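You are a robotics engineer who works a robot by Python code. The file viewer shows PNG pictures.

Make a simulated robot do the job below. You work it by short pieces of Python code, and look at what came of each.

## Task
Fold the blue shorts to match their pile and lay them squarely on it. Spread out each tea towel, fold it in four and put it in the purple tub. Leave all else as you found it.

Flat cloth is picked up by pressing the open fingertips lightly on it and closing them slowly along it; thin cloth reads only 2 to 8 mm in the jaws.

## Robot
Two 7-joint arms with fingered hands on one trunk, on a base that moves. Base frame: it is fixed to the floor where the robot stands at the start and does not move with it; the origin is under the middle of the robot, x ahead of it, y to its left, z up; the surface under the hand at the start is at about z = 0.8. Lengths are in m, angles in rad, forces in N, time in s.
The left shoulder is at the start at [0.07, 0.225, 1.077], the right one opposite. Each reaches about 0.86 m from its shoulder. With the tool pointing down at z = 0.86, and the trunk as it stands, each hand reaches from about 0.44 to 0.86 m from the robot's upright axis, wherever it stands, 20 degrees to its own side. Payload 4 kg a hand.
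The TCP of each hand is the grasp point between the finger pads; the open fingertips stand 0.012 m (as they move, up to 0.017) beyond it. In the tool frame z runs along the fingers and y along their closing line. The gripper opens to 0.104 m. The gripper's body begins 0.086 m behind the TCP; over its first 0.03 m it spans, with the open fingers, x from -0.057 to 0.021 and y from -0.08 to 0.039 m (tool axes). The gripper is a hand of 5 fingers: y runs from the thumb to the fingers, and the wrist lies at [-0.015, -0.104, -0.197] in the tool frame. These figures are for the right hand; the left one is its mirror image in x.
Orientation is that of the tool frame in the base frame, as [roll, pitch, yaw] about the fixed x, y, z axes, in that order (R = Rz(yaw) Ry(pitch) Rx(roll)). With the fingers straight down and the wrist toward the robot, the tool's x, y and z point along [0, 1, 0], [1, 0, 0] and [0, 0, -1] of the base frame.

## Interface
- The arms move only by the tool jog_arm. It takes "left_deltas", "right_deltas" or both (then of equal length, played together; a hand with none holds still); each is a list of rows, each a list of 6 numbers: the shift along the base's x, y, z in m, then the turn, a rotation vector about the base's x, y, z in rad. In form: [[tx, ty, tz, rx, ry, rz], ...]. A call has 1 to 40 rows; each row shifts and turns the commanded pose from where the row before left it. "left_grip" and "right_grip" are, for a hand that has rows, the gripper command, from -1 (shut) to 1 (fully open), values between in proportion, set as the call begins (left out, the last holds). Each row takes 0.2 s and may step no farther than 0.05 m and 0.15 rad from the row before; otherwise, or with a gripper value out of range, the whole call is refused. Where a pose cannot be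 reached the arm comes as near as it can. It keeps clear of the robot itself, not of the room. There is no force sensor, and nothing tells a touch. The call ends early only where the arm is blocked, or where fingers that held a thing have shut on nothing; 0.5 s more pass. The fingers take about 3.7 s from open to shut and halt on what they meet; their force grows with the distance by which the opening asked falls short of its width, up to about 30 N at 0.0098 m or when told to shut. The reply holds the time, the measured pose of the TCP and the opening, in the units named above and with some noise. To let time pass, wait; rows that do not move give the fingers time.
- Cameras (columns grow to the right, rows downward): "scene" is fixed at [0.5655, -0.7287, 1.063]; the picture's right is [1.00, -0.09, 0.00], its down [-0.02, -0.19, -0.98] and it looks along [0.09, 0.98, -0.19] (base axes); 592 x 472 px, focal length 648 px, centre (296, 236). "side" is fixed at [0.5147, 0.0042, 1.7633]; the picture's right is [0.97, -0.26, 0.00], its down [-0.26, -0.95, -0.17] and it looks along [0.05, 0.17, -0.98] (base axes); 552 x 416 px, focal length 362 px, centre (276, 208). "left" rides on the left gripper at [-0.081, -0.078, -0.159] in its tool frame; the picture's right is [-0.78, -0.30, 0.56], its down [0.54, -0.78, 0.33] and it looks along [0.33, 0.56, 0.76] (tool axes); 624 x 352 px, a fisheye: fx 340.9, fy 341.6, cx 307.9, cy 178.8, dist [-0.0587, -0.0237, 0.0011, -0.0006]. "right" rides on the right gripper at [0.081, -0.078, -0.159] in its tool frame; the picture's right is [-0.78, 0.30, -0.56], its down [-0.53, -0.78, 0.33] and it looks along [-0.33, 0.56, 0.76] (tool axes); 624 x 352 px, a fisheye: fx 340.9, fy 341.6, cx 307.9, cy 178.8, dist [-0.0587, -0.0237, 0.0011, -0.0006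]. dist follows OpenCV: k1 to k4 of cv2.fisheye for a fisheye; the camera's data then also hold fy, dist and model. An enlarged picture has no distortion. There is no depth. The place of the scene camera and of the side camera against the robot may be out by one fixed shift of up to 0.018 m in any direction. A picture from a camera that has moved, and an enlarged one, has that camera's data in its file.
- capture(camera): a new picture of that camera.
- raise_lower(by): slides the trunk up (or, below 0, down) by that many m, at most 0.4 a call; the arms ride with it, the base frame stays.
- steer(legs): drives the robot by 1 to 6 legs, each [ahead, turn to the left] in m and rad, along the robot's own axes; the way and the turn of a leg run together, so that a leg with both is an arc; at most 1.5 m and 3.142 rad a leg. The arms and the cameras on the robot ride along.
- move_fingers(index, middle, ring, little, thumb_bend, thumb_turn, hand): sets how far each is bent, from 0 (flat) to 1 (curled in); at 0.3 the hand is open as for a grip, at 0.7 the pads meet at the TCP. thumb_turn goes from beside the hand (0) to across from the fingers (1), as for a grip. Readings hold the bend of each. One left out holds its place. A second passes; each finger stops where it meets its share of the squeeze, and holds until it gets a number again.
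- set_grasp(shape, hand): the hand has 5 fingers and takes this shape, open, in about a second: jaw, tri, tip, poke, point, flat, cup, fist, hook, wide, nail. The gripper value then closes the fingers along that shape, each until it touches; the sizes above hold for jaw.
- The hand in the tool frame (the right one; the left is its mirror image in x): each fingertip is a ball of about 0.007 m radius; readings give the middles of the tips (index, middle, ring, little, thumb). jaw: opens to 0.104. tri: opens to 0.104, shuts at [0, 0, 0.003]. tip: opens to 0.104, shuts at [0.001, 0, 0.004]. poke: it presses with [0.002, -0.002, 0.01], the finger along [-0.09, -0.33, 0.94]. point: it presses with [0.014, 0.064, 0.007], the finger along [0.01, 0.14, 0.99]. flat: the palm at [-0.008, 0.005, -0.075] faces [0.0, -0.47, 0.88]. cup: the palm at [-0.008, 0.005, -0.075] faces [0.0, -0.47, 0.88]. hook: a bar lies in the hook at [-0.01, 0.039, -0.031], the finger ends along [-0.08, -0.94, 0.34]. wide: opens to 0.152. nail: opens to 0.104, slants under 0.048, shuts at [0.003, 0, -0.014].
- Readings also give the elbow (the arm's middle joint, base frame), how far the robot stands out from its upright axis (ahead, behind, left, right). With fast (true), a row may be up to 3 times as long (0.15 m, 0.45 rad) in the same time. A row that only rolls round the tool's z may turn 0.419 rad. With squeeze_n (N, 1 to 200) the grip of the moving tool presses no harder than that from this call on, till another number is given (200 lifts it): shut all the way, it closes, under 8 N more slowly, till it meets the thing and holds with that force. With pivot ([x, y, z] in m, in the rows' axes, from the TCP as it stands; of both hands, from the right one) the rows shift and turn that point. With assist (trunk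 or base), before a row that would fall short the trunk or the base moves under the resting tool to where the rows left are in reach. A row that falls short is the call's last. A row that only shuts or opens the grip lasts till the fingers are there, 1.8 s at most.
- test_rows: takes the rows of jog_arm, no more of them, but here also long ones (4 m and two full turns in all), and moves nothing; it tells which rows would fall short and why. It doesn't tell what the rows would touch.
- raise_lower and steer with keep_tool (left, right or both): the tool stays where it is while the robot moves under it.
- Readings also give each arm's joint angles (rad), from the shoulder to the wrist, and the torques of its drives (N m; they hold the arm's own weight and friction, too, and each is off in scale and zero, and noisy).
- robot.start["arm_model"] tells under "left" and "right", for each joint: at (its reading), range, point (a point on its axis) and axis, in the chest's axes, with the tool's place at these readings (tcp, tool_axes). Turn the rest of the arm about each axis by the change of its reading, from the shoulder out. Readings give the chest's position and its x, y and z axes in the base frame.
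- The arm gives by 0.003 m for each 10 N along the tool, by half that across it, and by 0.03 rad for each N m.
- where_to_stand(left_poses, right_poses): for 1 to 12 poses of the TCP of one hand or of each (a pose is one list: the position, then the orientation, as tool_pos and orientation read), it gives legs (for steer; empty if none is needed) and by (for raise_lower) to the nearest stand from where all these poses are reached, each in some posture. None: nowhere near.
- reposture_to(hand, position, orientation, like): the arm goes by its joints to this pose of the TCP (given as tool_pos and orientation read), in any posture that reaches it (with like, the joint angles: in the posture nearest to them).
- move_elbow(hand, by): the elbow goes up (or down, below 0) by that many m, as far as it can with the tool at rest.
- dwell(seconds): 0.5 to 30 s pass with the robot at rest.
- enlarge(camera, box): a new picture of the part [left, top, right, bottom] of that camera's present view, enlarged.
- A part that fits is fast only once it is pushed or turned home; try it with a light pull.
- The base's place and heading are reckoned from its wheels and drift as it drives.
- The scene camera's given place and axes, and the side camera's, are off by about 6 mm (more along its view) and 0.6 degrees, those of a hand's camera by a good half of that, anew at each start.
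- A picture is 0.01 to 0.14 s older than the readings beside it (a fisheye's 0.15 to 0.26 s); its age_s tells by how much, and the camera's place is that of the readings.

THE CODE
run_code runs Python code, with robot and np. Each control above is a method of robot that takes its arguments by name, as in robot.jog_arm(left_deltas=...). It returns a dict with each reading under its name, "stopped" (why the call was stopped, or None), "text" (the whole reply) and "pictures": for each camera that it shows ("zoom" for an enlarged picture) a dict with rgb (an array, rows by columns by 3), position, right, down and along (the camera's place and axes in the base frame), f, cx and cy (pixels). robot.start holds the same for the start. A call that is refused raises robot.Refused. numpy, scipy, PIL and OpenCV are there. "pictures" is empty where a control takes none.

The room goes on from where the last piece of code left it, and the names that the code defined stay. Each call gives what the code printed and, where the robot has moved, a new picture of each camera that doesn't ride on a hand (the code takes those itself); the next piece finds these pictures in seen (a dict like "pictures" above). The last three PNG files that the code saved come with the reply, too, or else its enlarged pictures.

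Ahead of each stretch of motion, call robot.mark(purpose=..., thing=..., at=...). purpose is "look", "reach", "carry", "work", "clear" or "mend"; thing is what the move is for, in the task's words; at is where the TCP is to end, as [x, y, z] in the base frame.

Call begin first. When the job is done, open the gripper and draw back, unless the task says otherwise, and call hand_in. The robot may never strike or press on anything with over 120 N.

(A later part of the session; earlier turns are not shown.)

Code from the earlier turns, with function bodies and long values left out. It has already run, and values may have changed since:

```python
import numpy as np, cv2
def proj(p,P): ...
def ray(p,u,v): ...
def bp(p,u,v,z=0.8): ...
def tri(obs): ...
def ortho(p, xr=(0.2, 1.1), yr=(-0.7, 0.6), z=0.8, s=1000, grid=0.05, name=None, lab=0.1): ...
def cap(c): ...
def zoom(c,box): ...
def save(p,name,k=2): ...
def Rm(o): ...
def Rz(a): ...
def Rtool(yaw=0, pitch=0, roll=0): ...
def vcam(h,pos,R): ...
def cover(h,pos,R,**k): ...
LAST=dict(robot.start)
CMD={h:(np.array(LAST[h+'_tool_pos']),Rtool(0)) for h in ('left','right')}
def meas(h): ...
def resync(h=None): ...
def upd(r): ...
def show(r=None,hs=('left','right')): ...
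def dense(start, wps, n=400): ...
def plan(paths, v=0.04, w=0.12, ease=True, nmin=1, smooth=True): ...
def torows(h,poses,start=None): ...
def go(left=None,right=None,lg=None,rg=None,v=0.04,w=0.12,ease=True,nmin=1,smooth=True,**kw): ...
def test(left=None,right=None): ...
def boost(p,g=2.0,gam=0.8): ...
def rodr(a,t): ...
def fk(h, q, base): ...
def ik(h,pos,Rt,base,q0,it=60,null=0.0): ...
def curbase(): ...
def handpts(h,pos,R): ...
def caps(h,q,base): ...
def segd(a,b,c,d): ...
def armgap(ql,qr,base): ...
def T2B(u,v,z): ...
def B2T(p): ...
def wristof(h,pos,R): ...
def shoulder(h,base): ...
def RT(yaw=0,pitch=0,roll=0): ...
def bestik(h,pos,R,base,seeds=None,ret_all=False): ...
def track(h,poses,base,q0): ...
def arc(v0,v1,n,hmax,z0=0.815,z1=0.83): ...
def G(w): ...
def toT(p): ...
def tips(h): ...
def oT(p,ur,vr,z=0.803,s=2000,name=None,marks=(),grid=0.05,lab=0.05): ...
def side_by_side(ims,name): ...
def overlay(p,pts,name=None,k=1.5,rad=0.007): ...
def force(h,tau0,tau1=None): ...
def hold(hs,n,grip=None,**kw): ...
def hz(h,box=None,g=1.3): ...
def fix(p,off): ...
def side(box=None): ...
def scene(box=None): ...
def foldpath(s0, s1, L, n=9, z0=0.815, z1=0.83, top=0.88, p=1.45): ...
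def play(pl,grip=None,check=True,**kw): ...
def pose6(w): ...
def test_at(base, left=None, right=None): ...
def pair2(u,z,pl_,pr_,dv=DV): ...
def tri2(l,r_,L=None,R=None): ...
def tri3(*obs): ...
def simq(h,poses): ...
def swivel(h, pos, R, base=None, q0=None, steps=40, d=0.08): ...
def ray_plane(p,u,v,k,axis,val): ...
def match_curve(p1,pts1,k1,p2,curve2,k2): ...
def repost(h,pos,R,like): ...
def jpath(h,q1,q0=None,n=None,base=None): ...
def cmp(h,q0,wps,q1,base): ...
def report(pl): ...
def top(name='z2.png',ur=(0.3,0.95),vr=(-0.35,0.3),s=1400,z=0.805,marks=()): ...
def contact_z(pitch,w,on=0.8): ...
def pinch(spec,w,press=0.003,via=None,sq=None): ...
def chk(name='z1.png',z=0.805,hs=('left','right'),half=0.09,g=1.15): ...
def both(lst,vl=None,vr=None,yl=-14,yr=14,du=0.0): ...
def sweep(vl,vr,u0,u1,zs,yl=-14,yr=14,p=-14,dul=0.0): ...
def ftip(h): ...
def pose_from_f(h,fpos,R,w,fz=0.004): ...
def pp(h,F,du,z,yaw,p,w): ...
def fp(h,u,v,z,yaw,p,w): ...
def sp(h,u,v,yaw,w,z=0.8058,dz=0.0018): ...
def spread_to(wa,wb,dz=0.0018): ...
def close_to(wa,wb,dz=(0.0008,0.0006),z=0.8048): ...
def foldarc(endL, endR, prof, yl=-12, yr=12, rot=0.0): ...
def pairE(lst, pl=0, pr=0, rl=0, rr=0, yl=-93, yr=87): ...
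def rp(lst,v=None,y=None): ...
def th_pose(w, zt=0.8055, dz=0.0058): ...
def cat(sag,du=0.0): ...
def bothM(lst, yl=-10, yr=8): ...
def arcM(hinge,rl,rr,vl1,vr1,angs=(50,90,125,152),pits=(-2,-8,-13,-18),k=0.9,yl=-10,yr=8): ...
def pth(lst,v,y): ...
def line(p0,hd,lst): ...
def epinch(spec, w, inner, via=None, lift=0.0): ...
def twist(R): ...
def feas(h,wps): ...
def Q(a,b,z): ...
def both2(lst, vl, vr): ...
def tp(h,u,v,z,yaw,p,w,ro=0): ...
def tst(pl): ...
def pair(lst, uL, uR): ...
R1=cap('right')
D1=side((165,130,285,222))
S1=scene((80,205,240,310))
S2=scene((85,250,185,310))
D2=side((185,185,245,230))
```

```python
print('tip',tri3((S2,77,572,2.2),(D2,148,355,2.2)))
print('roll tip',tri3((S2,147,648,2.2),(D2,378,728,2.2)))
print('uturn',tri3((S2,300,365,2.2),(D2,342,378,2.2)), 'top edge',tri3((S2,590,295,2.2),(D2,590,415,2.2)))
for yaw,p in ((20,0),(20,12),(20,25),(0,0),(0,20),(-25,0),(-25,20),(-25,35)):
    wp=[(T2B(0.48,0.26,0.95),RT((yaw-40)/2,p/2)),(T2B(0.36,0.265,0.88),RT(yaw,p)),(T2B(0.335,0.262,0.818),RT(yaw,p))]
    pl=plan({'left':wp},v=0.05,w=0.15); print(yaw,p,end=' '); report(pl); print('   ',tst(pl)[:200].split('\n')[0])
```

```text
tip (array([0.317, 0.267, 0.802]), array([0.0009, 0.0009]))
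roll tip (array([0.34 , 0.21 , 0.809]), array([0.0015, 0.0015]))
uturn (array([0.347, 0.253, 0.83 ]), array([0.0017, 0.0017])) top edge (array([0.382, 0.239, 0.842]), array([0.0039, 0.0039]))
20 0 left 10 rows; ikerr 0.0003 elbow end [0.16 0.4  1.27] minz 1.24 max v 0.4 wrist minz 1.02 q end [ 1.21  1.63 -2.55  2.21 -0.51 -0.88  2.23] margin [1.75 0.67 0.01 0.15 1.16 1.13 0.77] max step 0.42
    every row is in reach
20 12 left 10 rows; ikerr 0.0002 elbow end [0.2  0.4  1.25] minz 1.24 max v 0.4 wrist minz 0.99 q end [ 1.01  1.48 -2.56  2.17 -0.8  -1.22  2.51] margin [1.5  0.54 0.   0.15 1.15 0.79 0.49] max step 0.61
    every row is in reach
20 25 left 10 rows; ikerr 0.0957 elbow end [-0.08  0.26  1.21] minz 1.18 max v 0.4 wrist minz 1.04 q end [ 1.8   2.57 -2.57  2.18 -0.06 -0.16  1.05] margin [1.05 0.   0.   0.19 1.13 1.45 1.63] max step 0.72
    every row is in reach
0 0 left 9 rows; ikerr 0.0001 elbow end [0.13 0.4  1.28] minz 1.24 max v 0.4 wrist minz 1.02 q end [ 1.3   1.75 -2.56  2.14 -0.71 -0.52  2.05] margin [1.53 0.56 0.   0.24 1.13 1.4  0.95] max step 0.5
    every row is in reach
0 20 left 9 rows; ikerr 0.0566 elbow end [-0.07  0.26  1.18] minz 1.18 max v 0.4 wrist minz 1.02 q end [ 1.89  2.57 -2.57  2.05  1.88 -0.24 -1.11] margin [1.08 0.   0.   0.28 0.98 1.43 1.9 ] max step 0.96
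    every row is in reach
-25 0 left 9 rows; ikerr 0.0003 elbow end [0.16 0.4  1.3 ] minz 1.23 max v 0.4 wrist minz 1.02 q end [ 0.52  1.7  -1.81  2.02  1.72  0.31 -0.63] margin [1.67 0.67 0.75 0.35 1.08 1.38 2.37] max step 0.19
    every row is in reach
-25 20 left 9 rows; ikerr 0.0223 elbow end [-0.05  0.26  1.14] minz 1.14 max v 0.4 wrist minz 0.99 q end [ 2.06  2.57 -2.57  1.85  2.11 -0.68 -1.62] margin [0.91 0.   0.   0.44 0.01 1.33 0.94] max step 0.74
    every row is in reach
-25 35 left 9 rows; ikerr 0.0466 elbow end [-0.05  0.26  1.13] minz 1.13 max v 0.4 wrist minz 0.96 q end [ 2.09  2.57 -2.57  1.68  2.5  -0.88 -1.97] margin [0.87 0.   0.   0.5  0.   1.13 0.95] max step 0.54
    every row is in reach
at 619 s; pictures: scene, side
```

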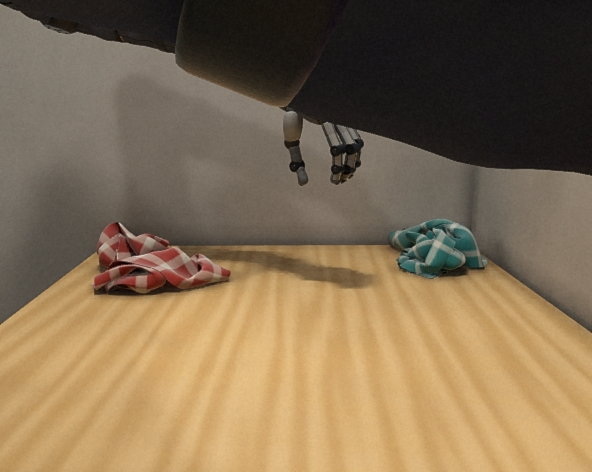

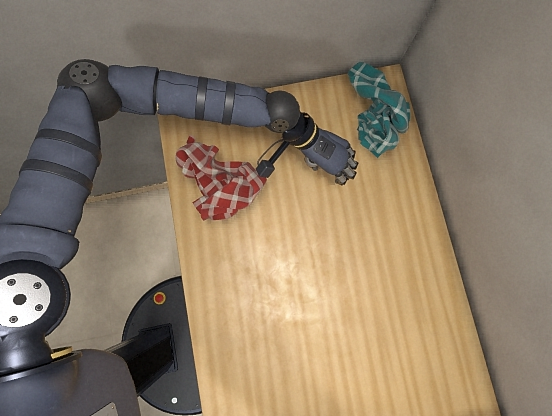

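```python
preL=tp('left',0.354,0.25,0.868,-88,-4,0.045); print(B2T(preL[0]))
P={'left':[(T2B(0.55,0.235,0.955),RT(-58,4,2)),(T2B(0.40,0.225,0.925),RT(-80,-2)),preL],
   'right':[(T2B(0.765,-0.64,0.93),RT(-84,-2,18)),(T2B(0.745,-0.53,0.99),RT(-78,-4,22)),(T2B(0.72,-0.43,1.02),RT(-72,-6,25))]}
pl=plan(P,v=0.04); report(pl)
robot.mark(purpose='reach',thing='red tea towel',at=[float(x) for x in T2B(0.354,0.24,0.818)])
play(pl); show()
R1=cap('right'); oT(boost(R1,1.2,0.9),(0.58,1.0),(-0.8,-0.3),z=0.81,s=1800,name='z1.png')
print([B2T(t).round(4) for t in tips('left')[[0,1,2,4]]]); chk('z2.png',hs=('left',),half=0.08,z=0.822); hz('left',(240,130,460,350),1.15).save('z3.png')
```

```text
[0.35503433 0.22038065 0.86893488]
left 11 rows; ikerr 0.0002 elbow end [0.17 0.4  1.3 ] minz 1.23 max v 0.4 wrist minz 1.07 q end [ 0.56  1.68 -1.42  2.03  2.08 -0.65 -1.7 ] margin [1.72 0.83 1.15 0.46 0.66 1.27 1.3 ] max step 0.17
right 11 rows; ikerr 0.0002 elbow end [ 0.4  -0.61  1.22] minz 1.18 max v -0.6 wrist minz 1.07 q end [ 1.27  0.84 -1.42  1.78  0.69 -1.57  2.36] margin [1.7  1.17 1.11 0.73 2.1  0.44 0.64] max step 0.11
span [0.761 0.917] gap 0.32
t 622.5 stopped: None base [0.0964, -0.1605, -0.067] chest z 1.2843
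  left [0.3672 0.1982 0.8692] err [-0.6 -0.1  0.3] 0.4deg w 0.0452 q [0.522, 1.677, -1.381, 2.028, 2.096, -0.642, -1.707] elb [0.198, 0.389, 1.3]
  right [ 0.6913 -0.4726  1.0194] err [-1.1  0.6 -0.6] 0.5deg w 0.0416 q [1.244, 0.846, -1.391, 1.789, 0.679, -1.571, 2.354] elb [0.359, -0.638, 1.213]
[array([0.3497, 0.1895, 0.8632]), array([0.3665, 0.1914, 0.8634]), array([0.3844, 0.1912, 0.8673]), array([0.3531, 0.2519, 0.8677])]
at 623 s; pictures: scene, side, z1.png, z2.png, z3.png
```

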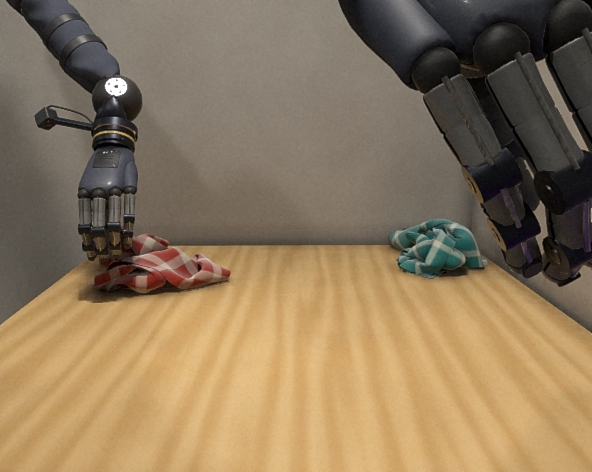

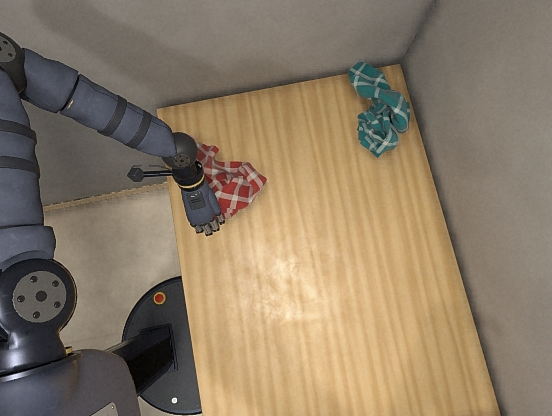

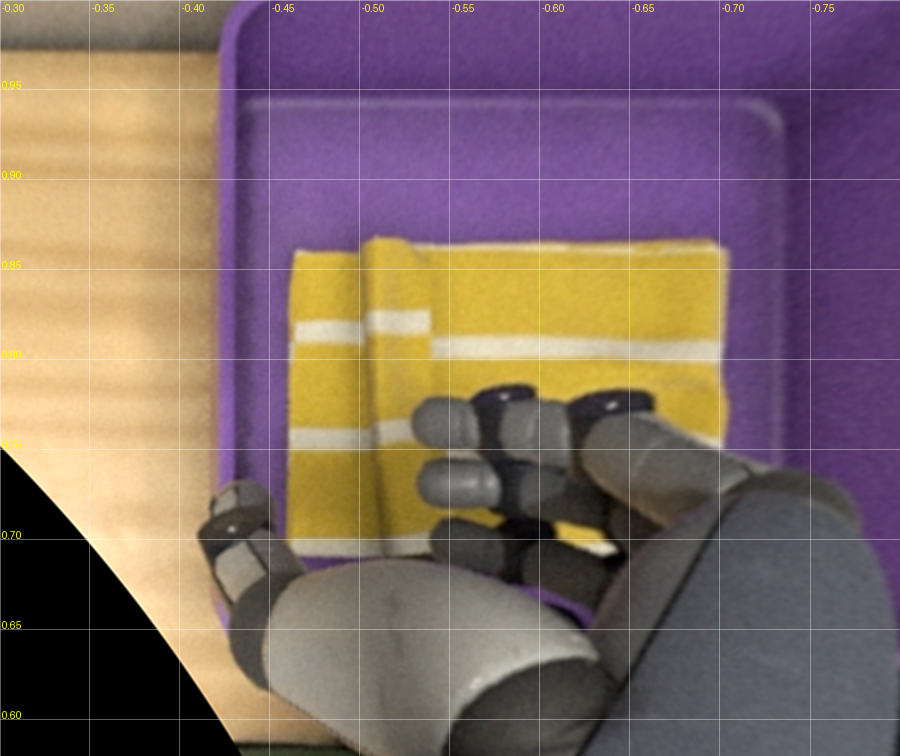

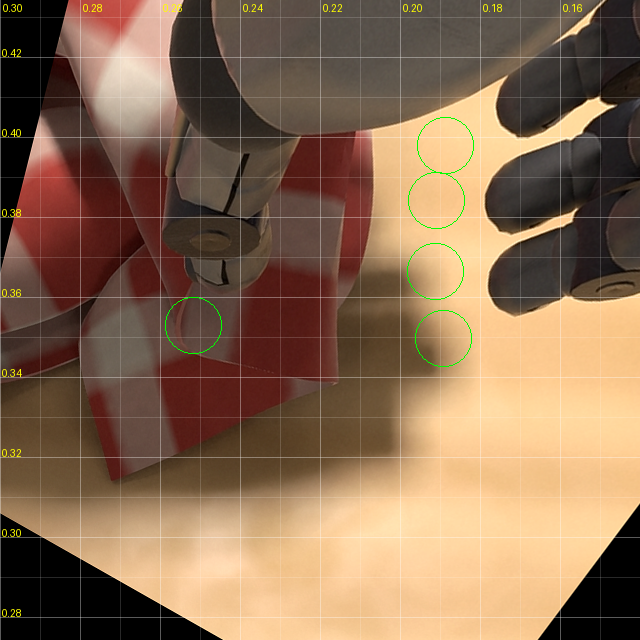

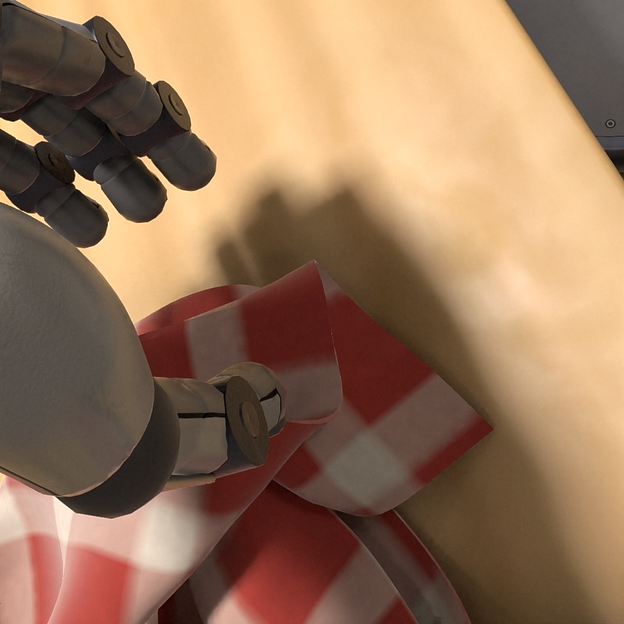

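```python
R2=zoom('right',(170,120,390,340)); overlay(boost(R2,1.25,0.9),[],'z1.png',k=1.6)
```

```text
at 623 s; pictures: z1.png
```

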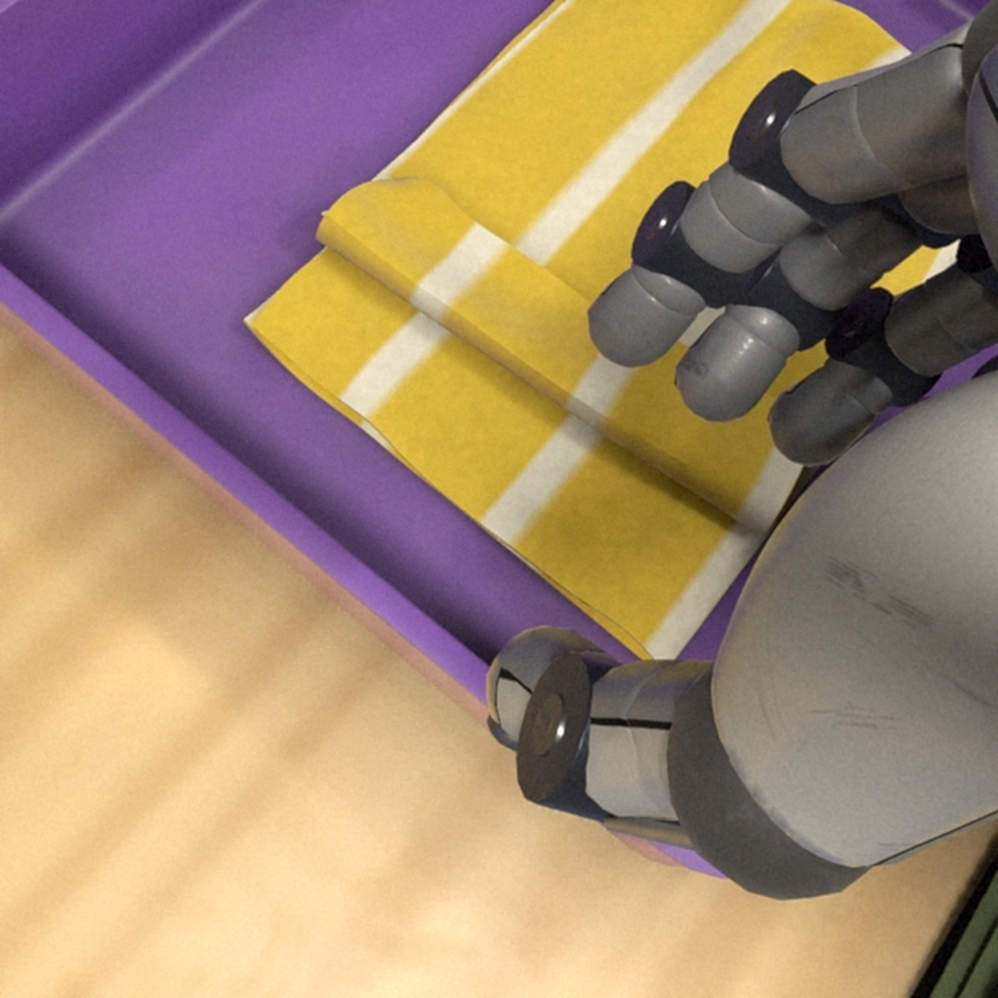

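```python
def fp2(h,u,v,z,yaw,p,ro,w): return pose_from_f(h,T2B(u,v,z),RT(yaw,p,ro),w,fz=0.004)
w=0.02
cb=[fp2('right',0.765,-0.55,0.92,-82,-24,15,w),fp2('right',0.778,-0.572,0.852,-87,-31,11,w),fp2('right',0.778,-0.562,0.825,-88,-33,11,w),fp2('right',0.778,-0.53,0.8245,-88,-33,11,w),fp2('right',0.778,-0.503,0.829,-88,-33,11,w),fp2('right',0.778,-0.474,0.8255,-88,-33,11,w),fp2('right',0.775,-0.474,0.89,-85,-26,13,w),(T2B(0.745,-0.43,0.985),RT(-76,-10,22))]
pl=plan({'right':cb},v=0.026); report(pl)
robot.mark(purpose='mend',thing='folded yellow tea towel, turned-back end',at=[float(x) for x in cb[5][0]])
play(pl,{'right':G(w)}); print(LAST['right_gripper_width'])
R1=cap('right'); oT(boost(R1,1.2,0.9),(0.58,1.0),(-0.8,-0.3),z=0.81,s=1800,name='z1.png'); overlay(boost(zoom('right',(170,90,410,330)),1.25,0.9),[],'z2.png',k=1.6)
```

```text
right 21 rows; ikerr 0.0001 elbow end [ 0.42 -0.59  1.21] minz 1.15 max v -0.53 wrist minz 1.05 q end [ 1.26  0.76 -1.45  1.58  0.76 -1.5   2.35] margin [1.71 0.94 1.12 0.55 1.64 0.47 0.65] max step 0.18
0.0198
at 627 s; pictures: scene, side, z1.png, z2.png
```

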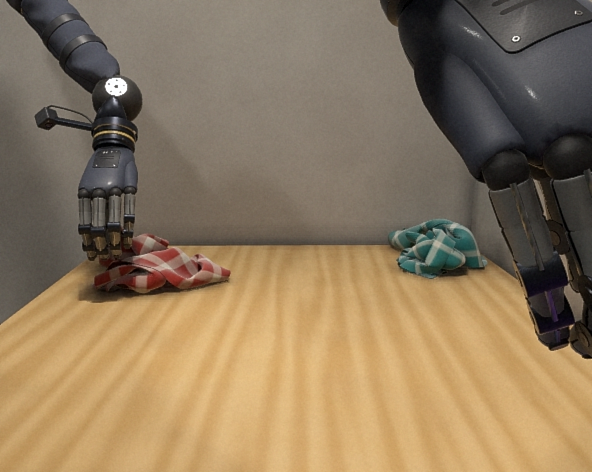

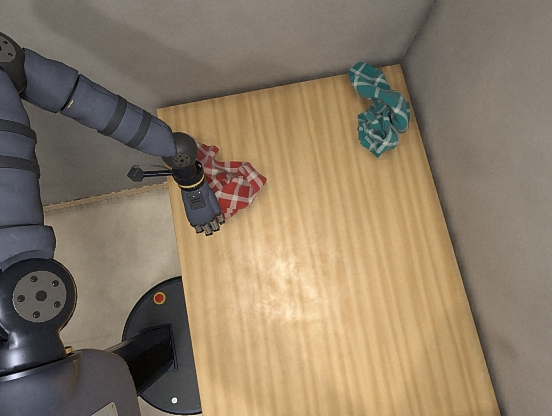

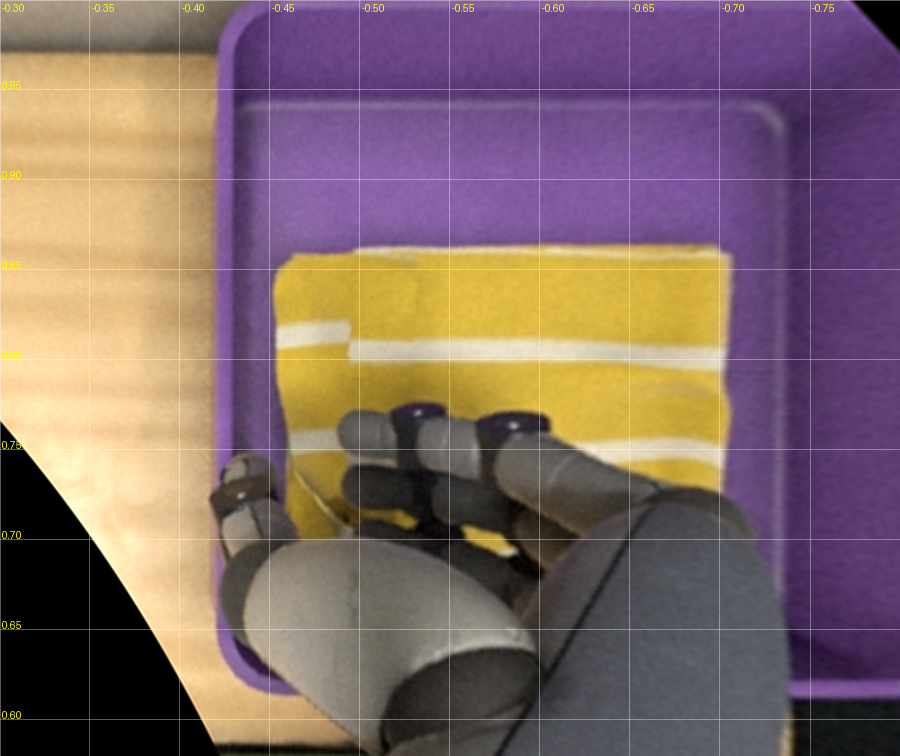

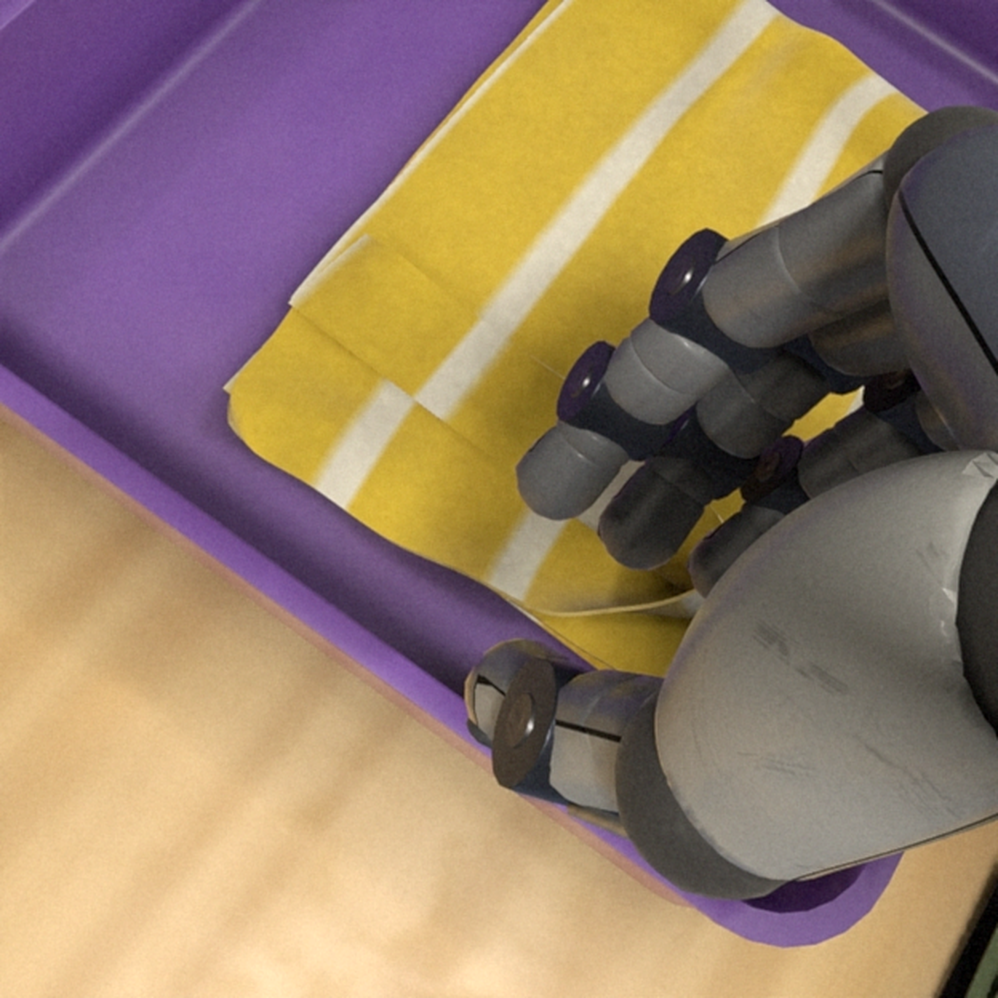

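```python
def ip(h,u,v,z,yaw,p,ro,w):
    R=RT(yaw,p,ro); return (T2B(u,v,z)-R@np.array([0.006 if h=='right' else -0.006,w/2+0.007,0.004]),R)
w=0.02
cb=[ip('right',0.725,-0.55,0.91,-70,-26,2,w),ip('right',0.717,-0.562,0.85,-68,-32,-4,w),ip('right',0.717,-0.548,0.822,-68,-33,-4,w),ip('right',0.724,-0.518,0.8215,-70,-33,-2,w),ip('right',0.75,-0.497,0.823,-74,-33,3,w),ip('right',0.79,-0.489,0.825,-80,-33,11,w),ip('right',0.825,-0.484,0.828,-84,-33,18,w),ip('right',0.825,-0.474,0.84,-84,-32,19,w),ip('right',0.81,-0.474,0.90,-82,-24,20,w),(T2B(0.765,-0.43,0.985),RT(-76,-10,24))]
pl=plan({'right':cb},v=0.024); report(pl); print(tst(pl)[:120])
pts=np.array([[-0.052,0.02,-0.012],[-0.056,0.045,-0.04],[-0.058,0.04,-0.07],[-0.057,-0.02,-0.09],[0,-0.035,-0.01],[0,-0.055,-0.045],[0,-0.06,-0.075],[-0.028,0.018,0.0],[-0.011,0.017,0.004]])
A=np.array([[B2T(p+R@q) for q in pts] for p,R in pl['right']]); low=A[A[...,2]<0.885]
print('inside tub: u min',low[:,0].min().round(3),'v max',low[:,1].max().round(3),'z min',low[:,2].min().round(4))
```

```text
right 24 rows; ikerr 0.0001 elbow end [ 0.43 -0.59  1.23] minz 1.16 max v -0.51 wrist minz 1.05 q end [ 1.34  0.73 -1.56  1.51  0.8  -1.41  2.39] margin [1.63 0.85 1.   0.52 1.53 0.54 0.61] max step 0.17
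every row is in reach
right fingertips at the last pose, as now bent (base frame): [[0.745, -0.49, 0.981], [0.73, -0.492
inside tub: u min 0.669 v max -0.438 z min 0.8216
at 627 s; pictures: scene, side
```

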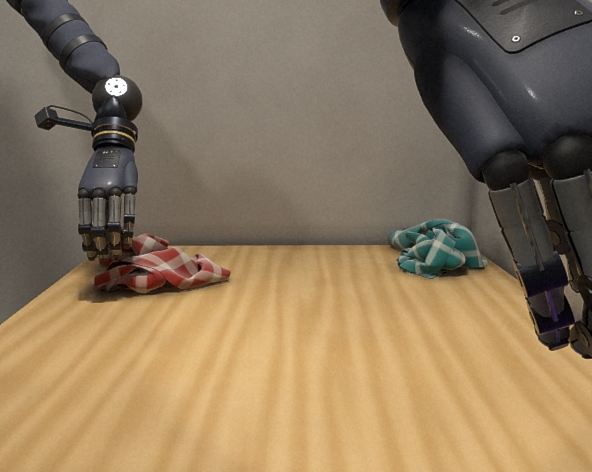

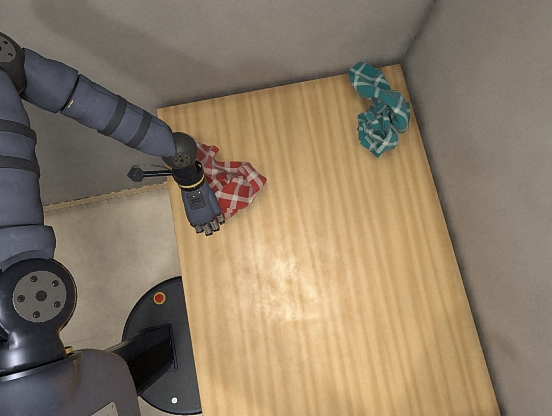

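```python
go(right=cb[:3],v=0.026); print((meas('right')[0]-CMD['right'][0]).round(4),[B2T(t).round(4) for t in tips('right')[[0,1,2,4]]])
overlay(boost(zoom('right',(150,130,370,350)),1.4,0.85),[],'z2.png',k=1.6)
```

```text
[-0.0014  0.0013  0.0001] [array([ 0.7163, -0.5464,  0.8217]), array([ 0.6998, -0.5541,  0.8229]), array([ 0.6862, -0.5633,  0.8253]), array([ 0.6994, -0.523 ,  0.8425])]
at 630 s; pictures: scene, side, z2.png
```

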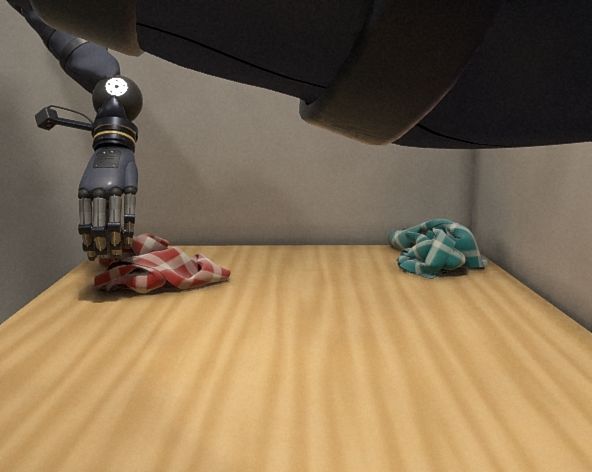

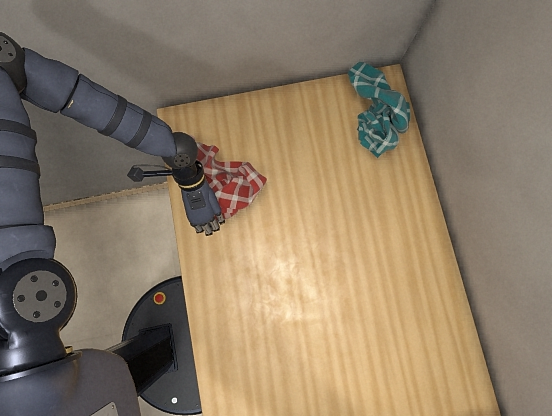

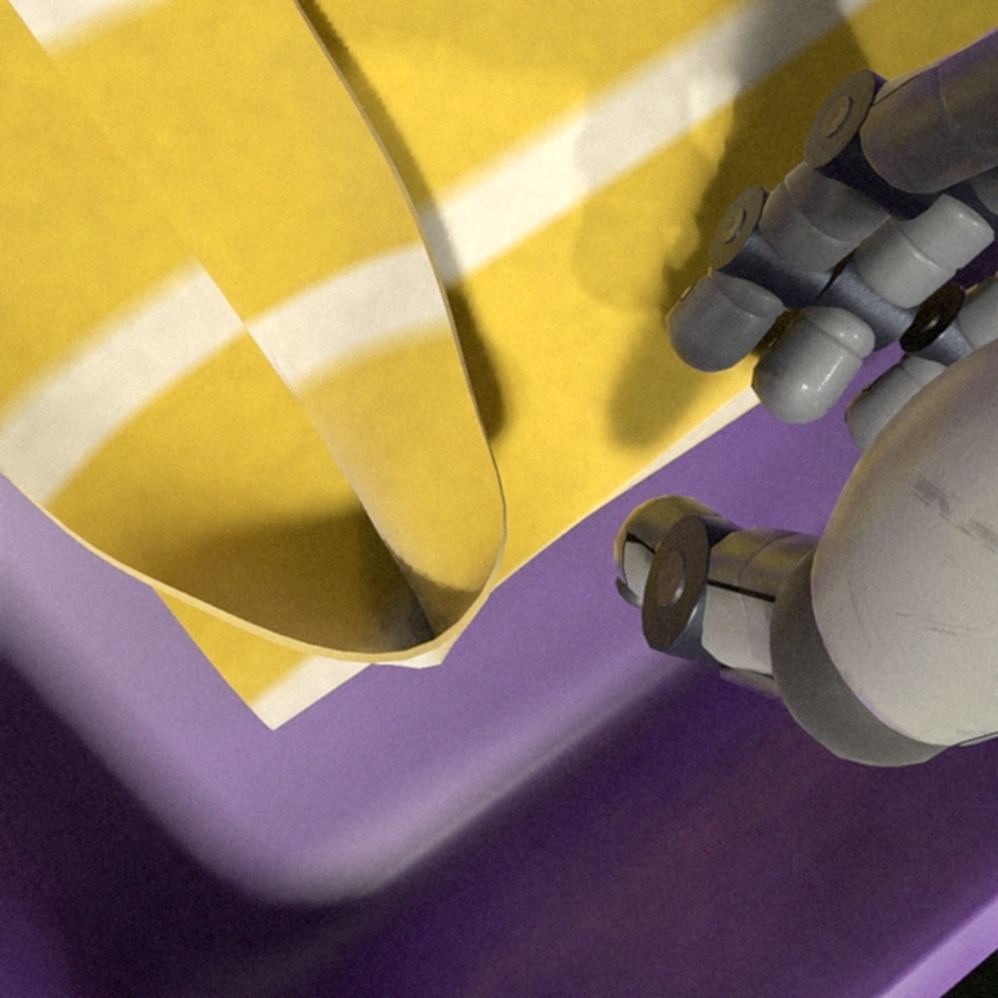

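```python
cb2=[(p+[0,0,-0.002],R) for p,R in cb[3:7]]+cb[7:]
go(right=cb2,v=0.018)
R1=cap('right'); oT(boost(R1,1.2,0.9),(0.58,1.0),(-0.8,-0.3),z=0.81,s=1800,name='z1.png'); overlay(boost(zoom('right',(170,90,410,330)),1.25,0.9),[],'z2.png',k=1.6)
```

```text
at 634 s; pictures: scene, side, z1.png, z2.png
```

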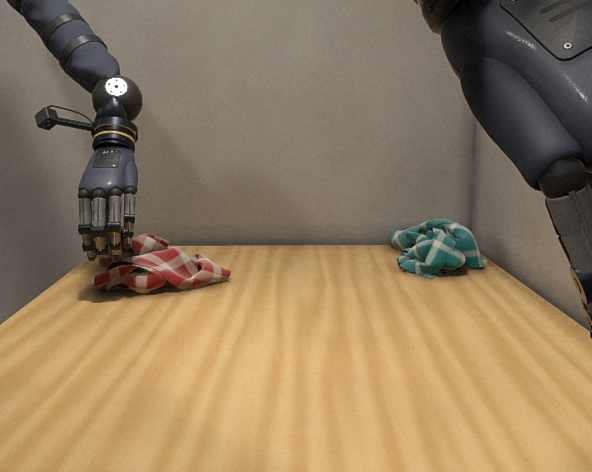

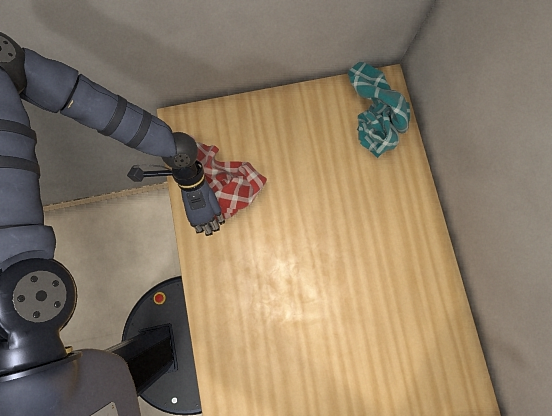

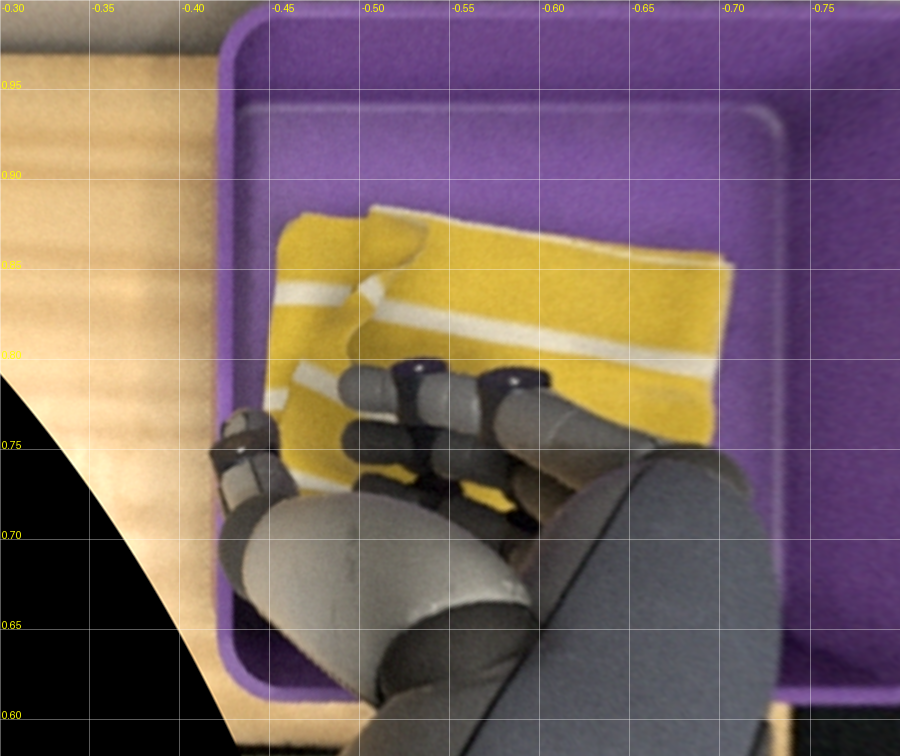

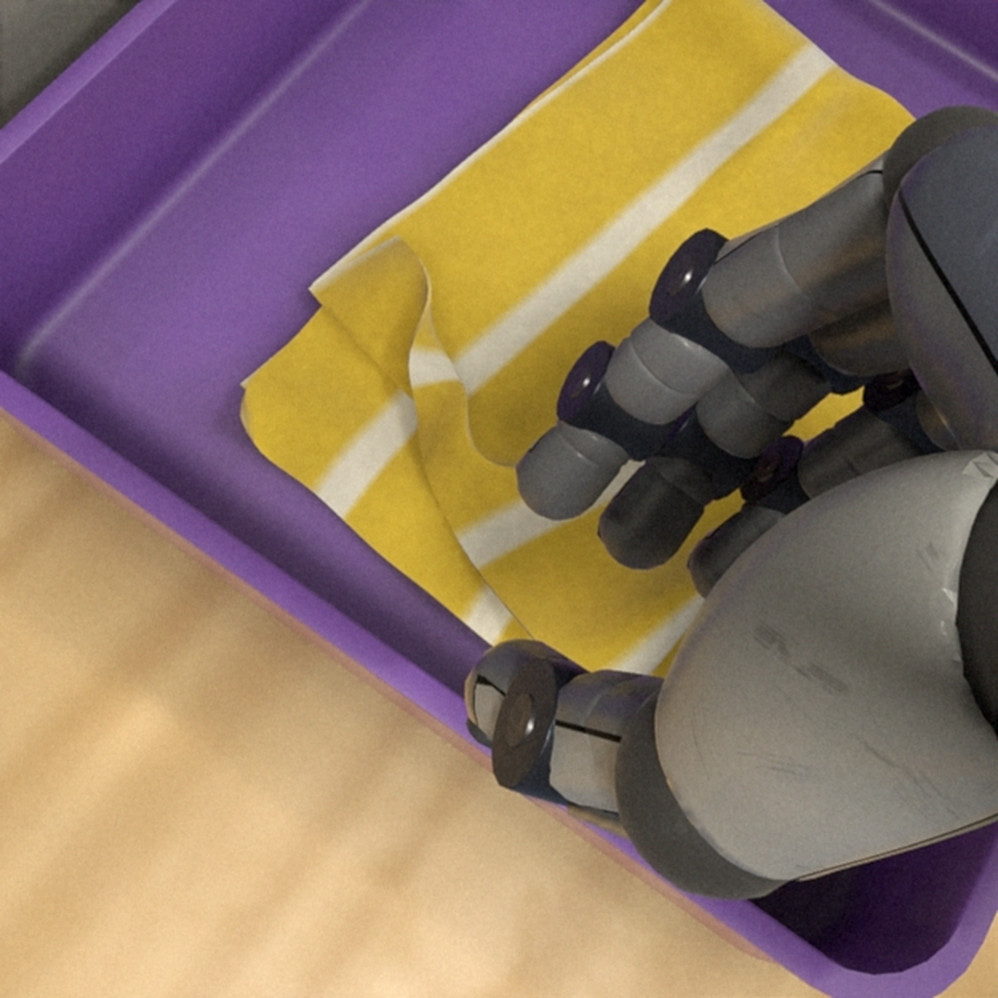

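```python
cb=[ip('right',0.835,-0.54,0.92,-86,-24,26,w),ip('right',0.864,-0.572,0.86,-92,-30,27,w),ip('right',0.866,-0.56,0.8335,-94,-32,27,w),ip('right',0.868,-0.525,0.8325,-94,-32,27,w),ip('right',0.87,-0.498,0.837,-94,-32,27,w),ip('right',0.872,-0.472,0.835,-94,-32,27,w),ip('right',0.85,-0.472,0.90,-88,-24,26,w),(T2B(0.775,-0.43,0.985),RT(-76,-10,26))]
pl=plan({'right':cb},v=0.024); report(pl); print(tst(pl)[:160])
A=np.array([[B2T(p+R@q) for q in pts] for p,R in pl['right']]); low=A[A[...,2]<0.885]
print('inside tub: u max',low[:,0].max().round(3),'v max',low[:,1].max().round(3),'z min',low[:,2].min().round(4))
```

```text
right 22 rows; ikerr 0.1223 elbow end [ 0.5  -0.36  1.23] minz 1.16 max v -0.36 wrist minz 1.04 q end [ 1.4   0.   -1.7   0.03  1.23 -1.17  1.69] margin [1.57 0.41 0.86 0.   1.36 0.62 0.64] max step 0.35
right hand would fall short: row 10 (row 10: the arm is stretched; short by 0.014 m and 0.017 rad; another posture of the arm reaches the last pose; with assist
inside tub: u max 0.863 v max -0.432 z min 0.8209
at 634 s; pictures: scene, side
```

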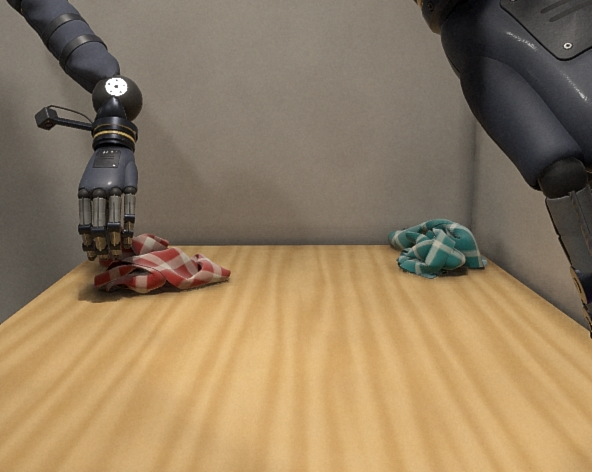

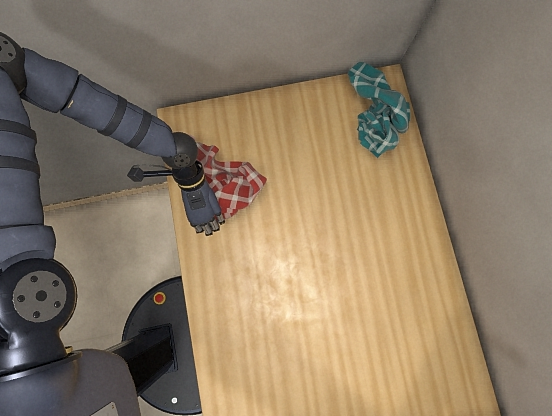

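```python
cb=[ip('right',0.83,-0.53,0.92,-82,-22,30,w),ip('right',0.858,-0.566,0.862,-84,-27,34,w),ip('right',0.861,-0.556,0.837,-85,-28,35,w),ip('right',0.863,-0.525,0.836,-85,-29,35,w),ip('right',0.865,-0.498,0.84,-85,-30,35,w),ip('right',0.867,-0.474,0.838,-85,-31,35,w),ip('right',0.845,-0.474,0.90,-82,-24,30,w),(T2B(0.775,-0.43,0.985),RT(-76,-10,26))]
pl=plan({'right':cb},v=0.024); report(pl); t=tst(pl); print(t[:160])
A=np.array([[B2T(p+R@q) for q in pts] for p,R in pl['right']]); low=A[A[...,2]<0.885]
print('inside tub: u max',low[:,0].max().round(3),'v max',low[:,1].max().round(3),'z min',A[...,2].min(0).round(4))
```

```text
right 21 rows; ikerr 0.0003 elbow end [ 0.43 -0.58  1.22] minz 1.15 max v -0.51 wrist minz 1.03 q end [ 1.34  0.72 -1.57  1.49  0.77 -1.38  2.41] margin [1.63 0.86 1.   0.54 1.79 0.63 0.59] max step 0.14
every row is in reach
right fingertips at the last pose, as now bent (base frame): [[0.756, -0.491, 0.981], [0.74, -0.492, 0.974], [0.724, -0.496, 0.969], [0.70
inside tub: u max 0.852 v max -0.44 z min [0.8169 0.8229 0.8458 0.8897 0.8682 0.903  0.9269 0.8213 0.8275]
at 634 s; pictures: scene, side
```

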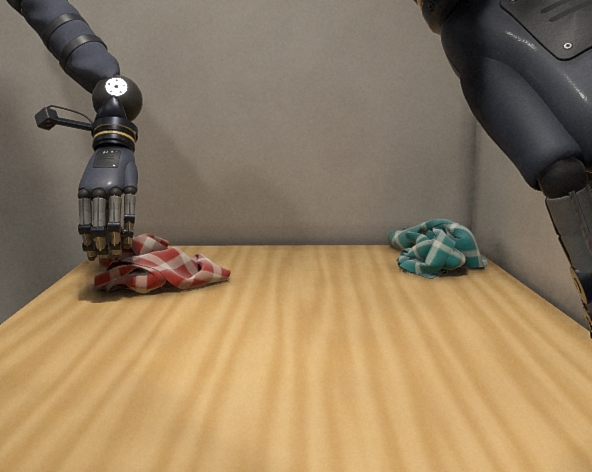

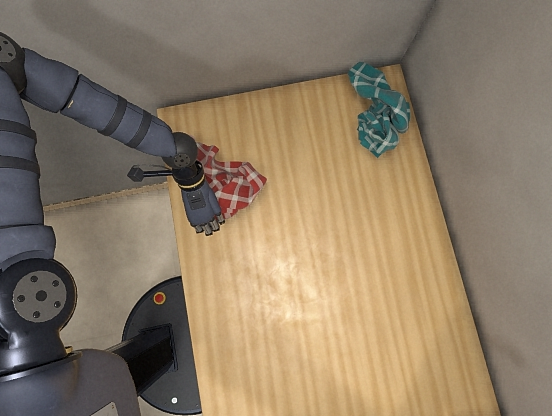

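```python
robot.mark(purpose='mend',thing='folded yellow tea towel, turned-back corner',at=[float(x) for x in cb[5][0]])
play(pl)
R1=cap('right'); oT(boost(R1,1.2,0.9),(0.58,1.0),(-0.8,-0.3),z=0.81,s=1800,name='z1.png'); overlay(boost(zoom('right',(170,90,410,330)),1.25,0.9),[],'z2.png',k=1.6)
```

```text
at 638 s; pictures: scene, side, z1.png, z2.png
```

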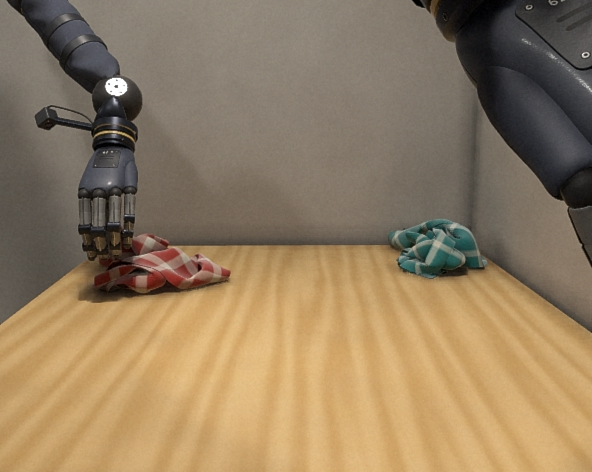

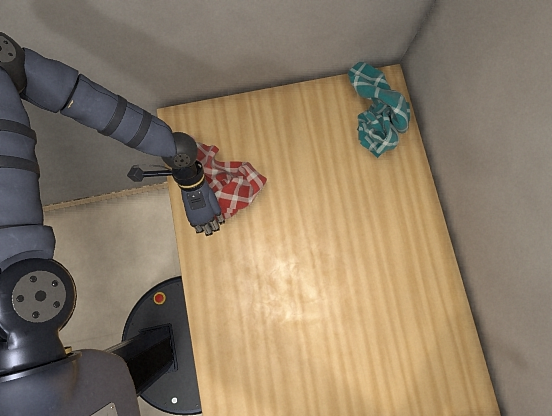

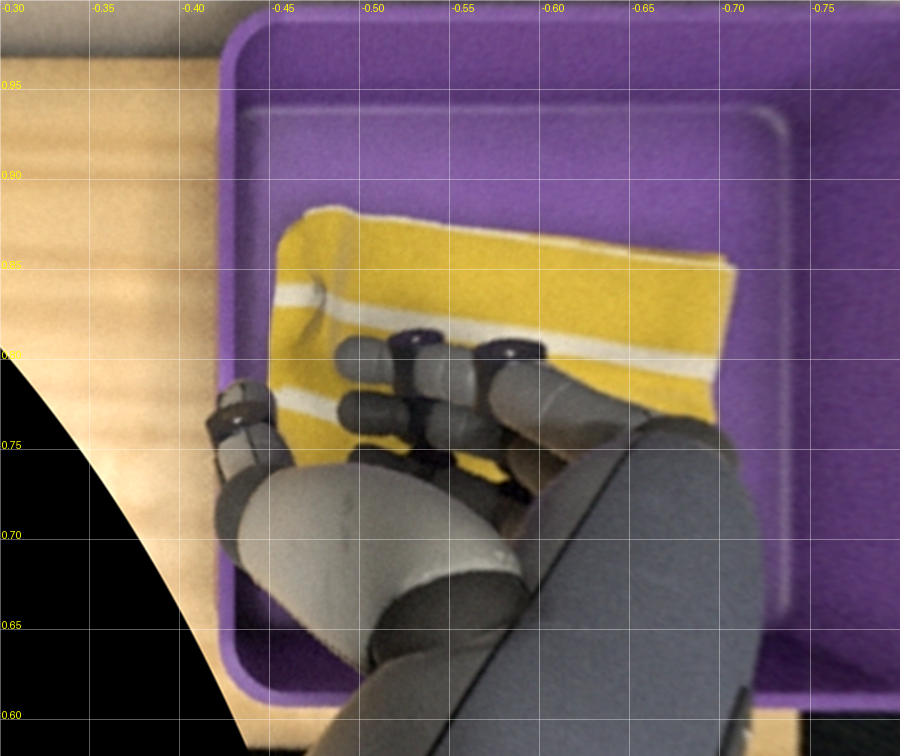

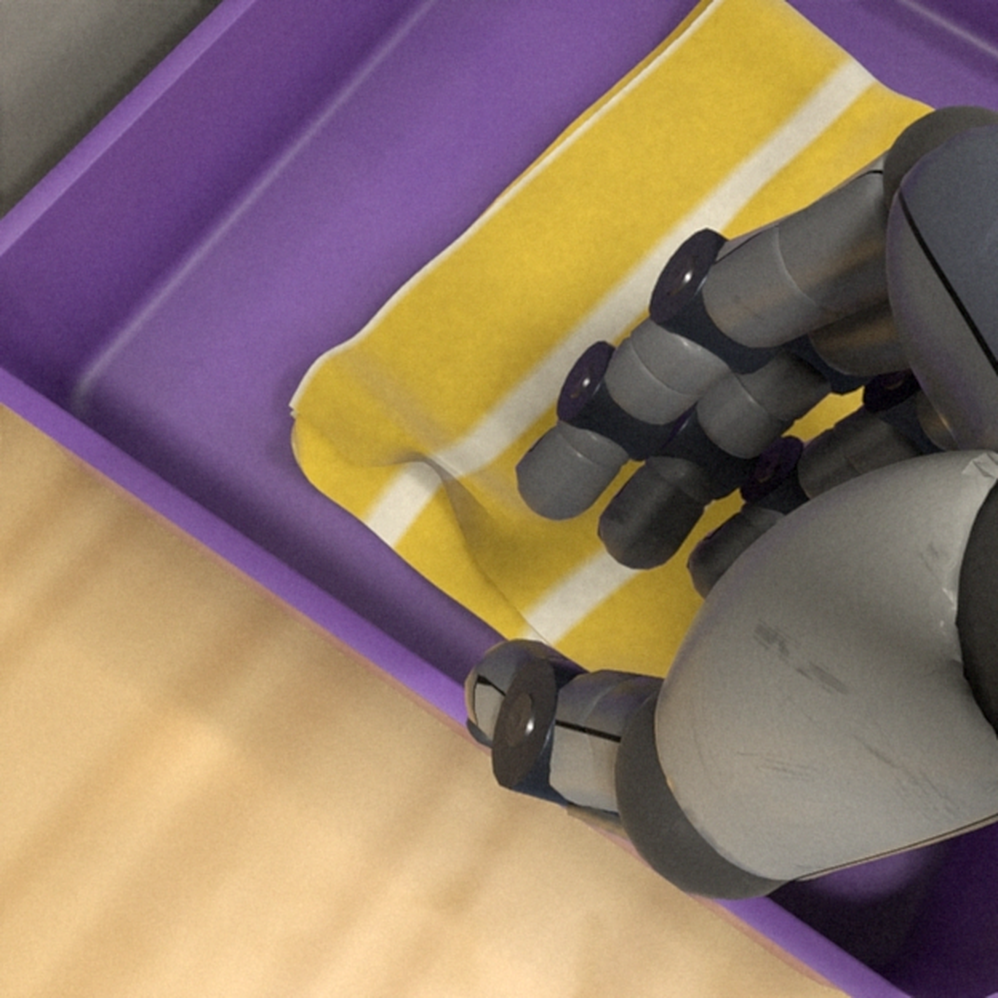

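```python
robot.mark(purpose='reach',thing='red tea towel',at=[float(x) for x in T2B(0.352,0.24,0.815)])
epinch({'left':(0.352,0.247,0.8145,-88,-3.5)},0.045,{'left':'t'})
i0=hz('left',(250,150,430,330),1.3); c=B2T(CMD['left'][0])
robot.mark(purpose='carry',thing='red tea towel',at=[float(x) for x in T2B(0.76,0.0,1.40)])
go(left=[(T2B(c[0],c[1],0.825),RT(-88,-3)),(T2B(c[0]+0.012,c[1]-0.006,0.865),RT(-86,0))],v=0.014); print(LAST['left_fingertips'])
side_by_side([i0,hz('left',(250,150,430,330),1.3),overlay(boost(scene((60,200,200,312)),1.3,0.85),[],k=1.2)],'z1.png')
```

```text
left give 0.5 1.7 thumb y -0.0128 index y 0.0067 middle y 0.0052 w 0.0
[[-0.007, 0.0049, 0.0056], [0.0102, 0.0042, 0.0053], [0.0276, 0.0018, 0.0007], [0.043, 0.0013, -0.0122], [0.0003, -0.0126, 0.0043]]
at 644 s; pictures: scene, side, z1.png
```

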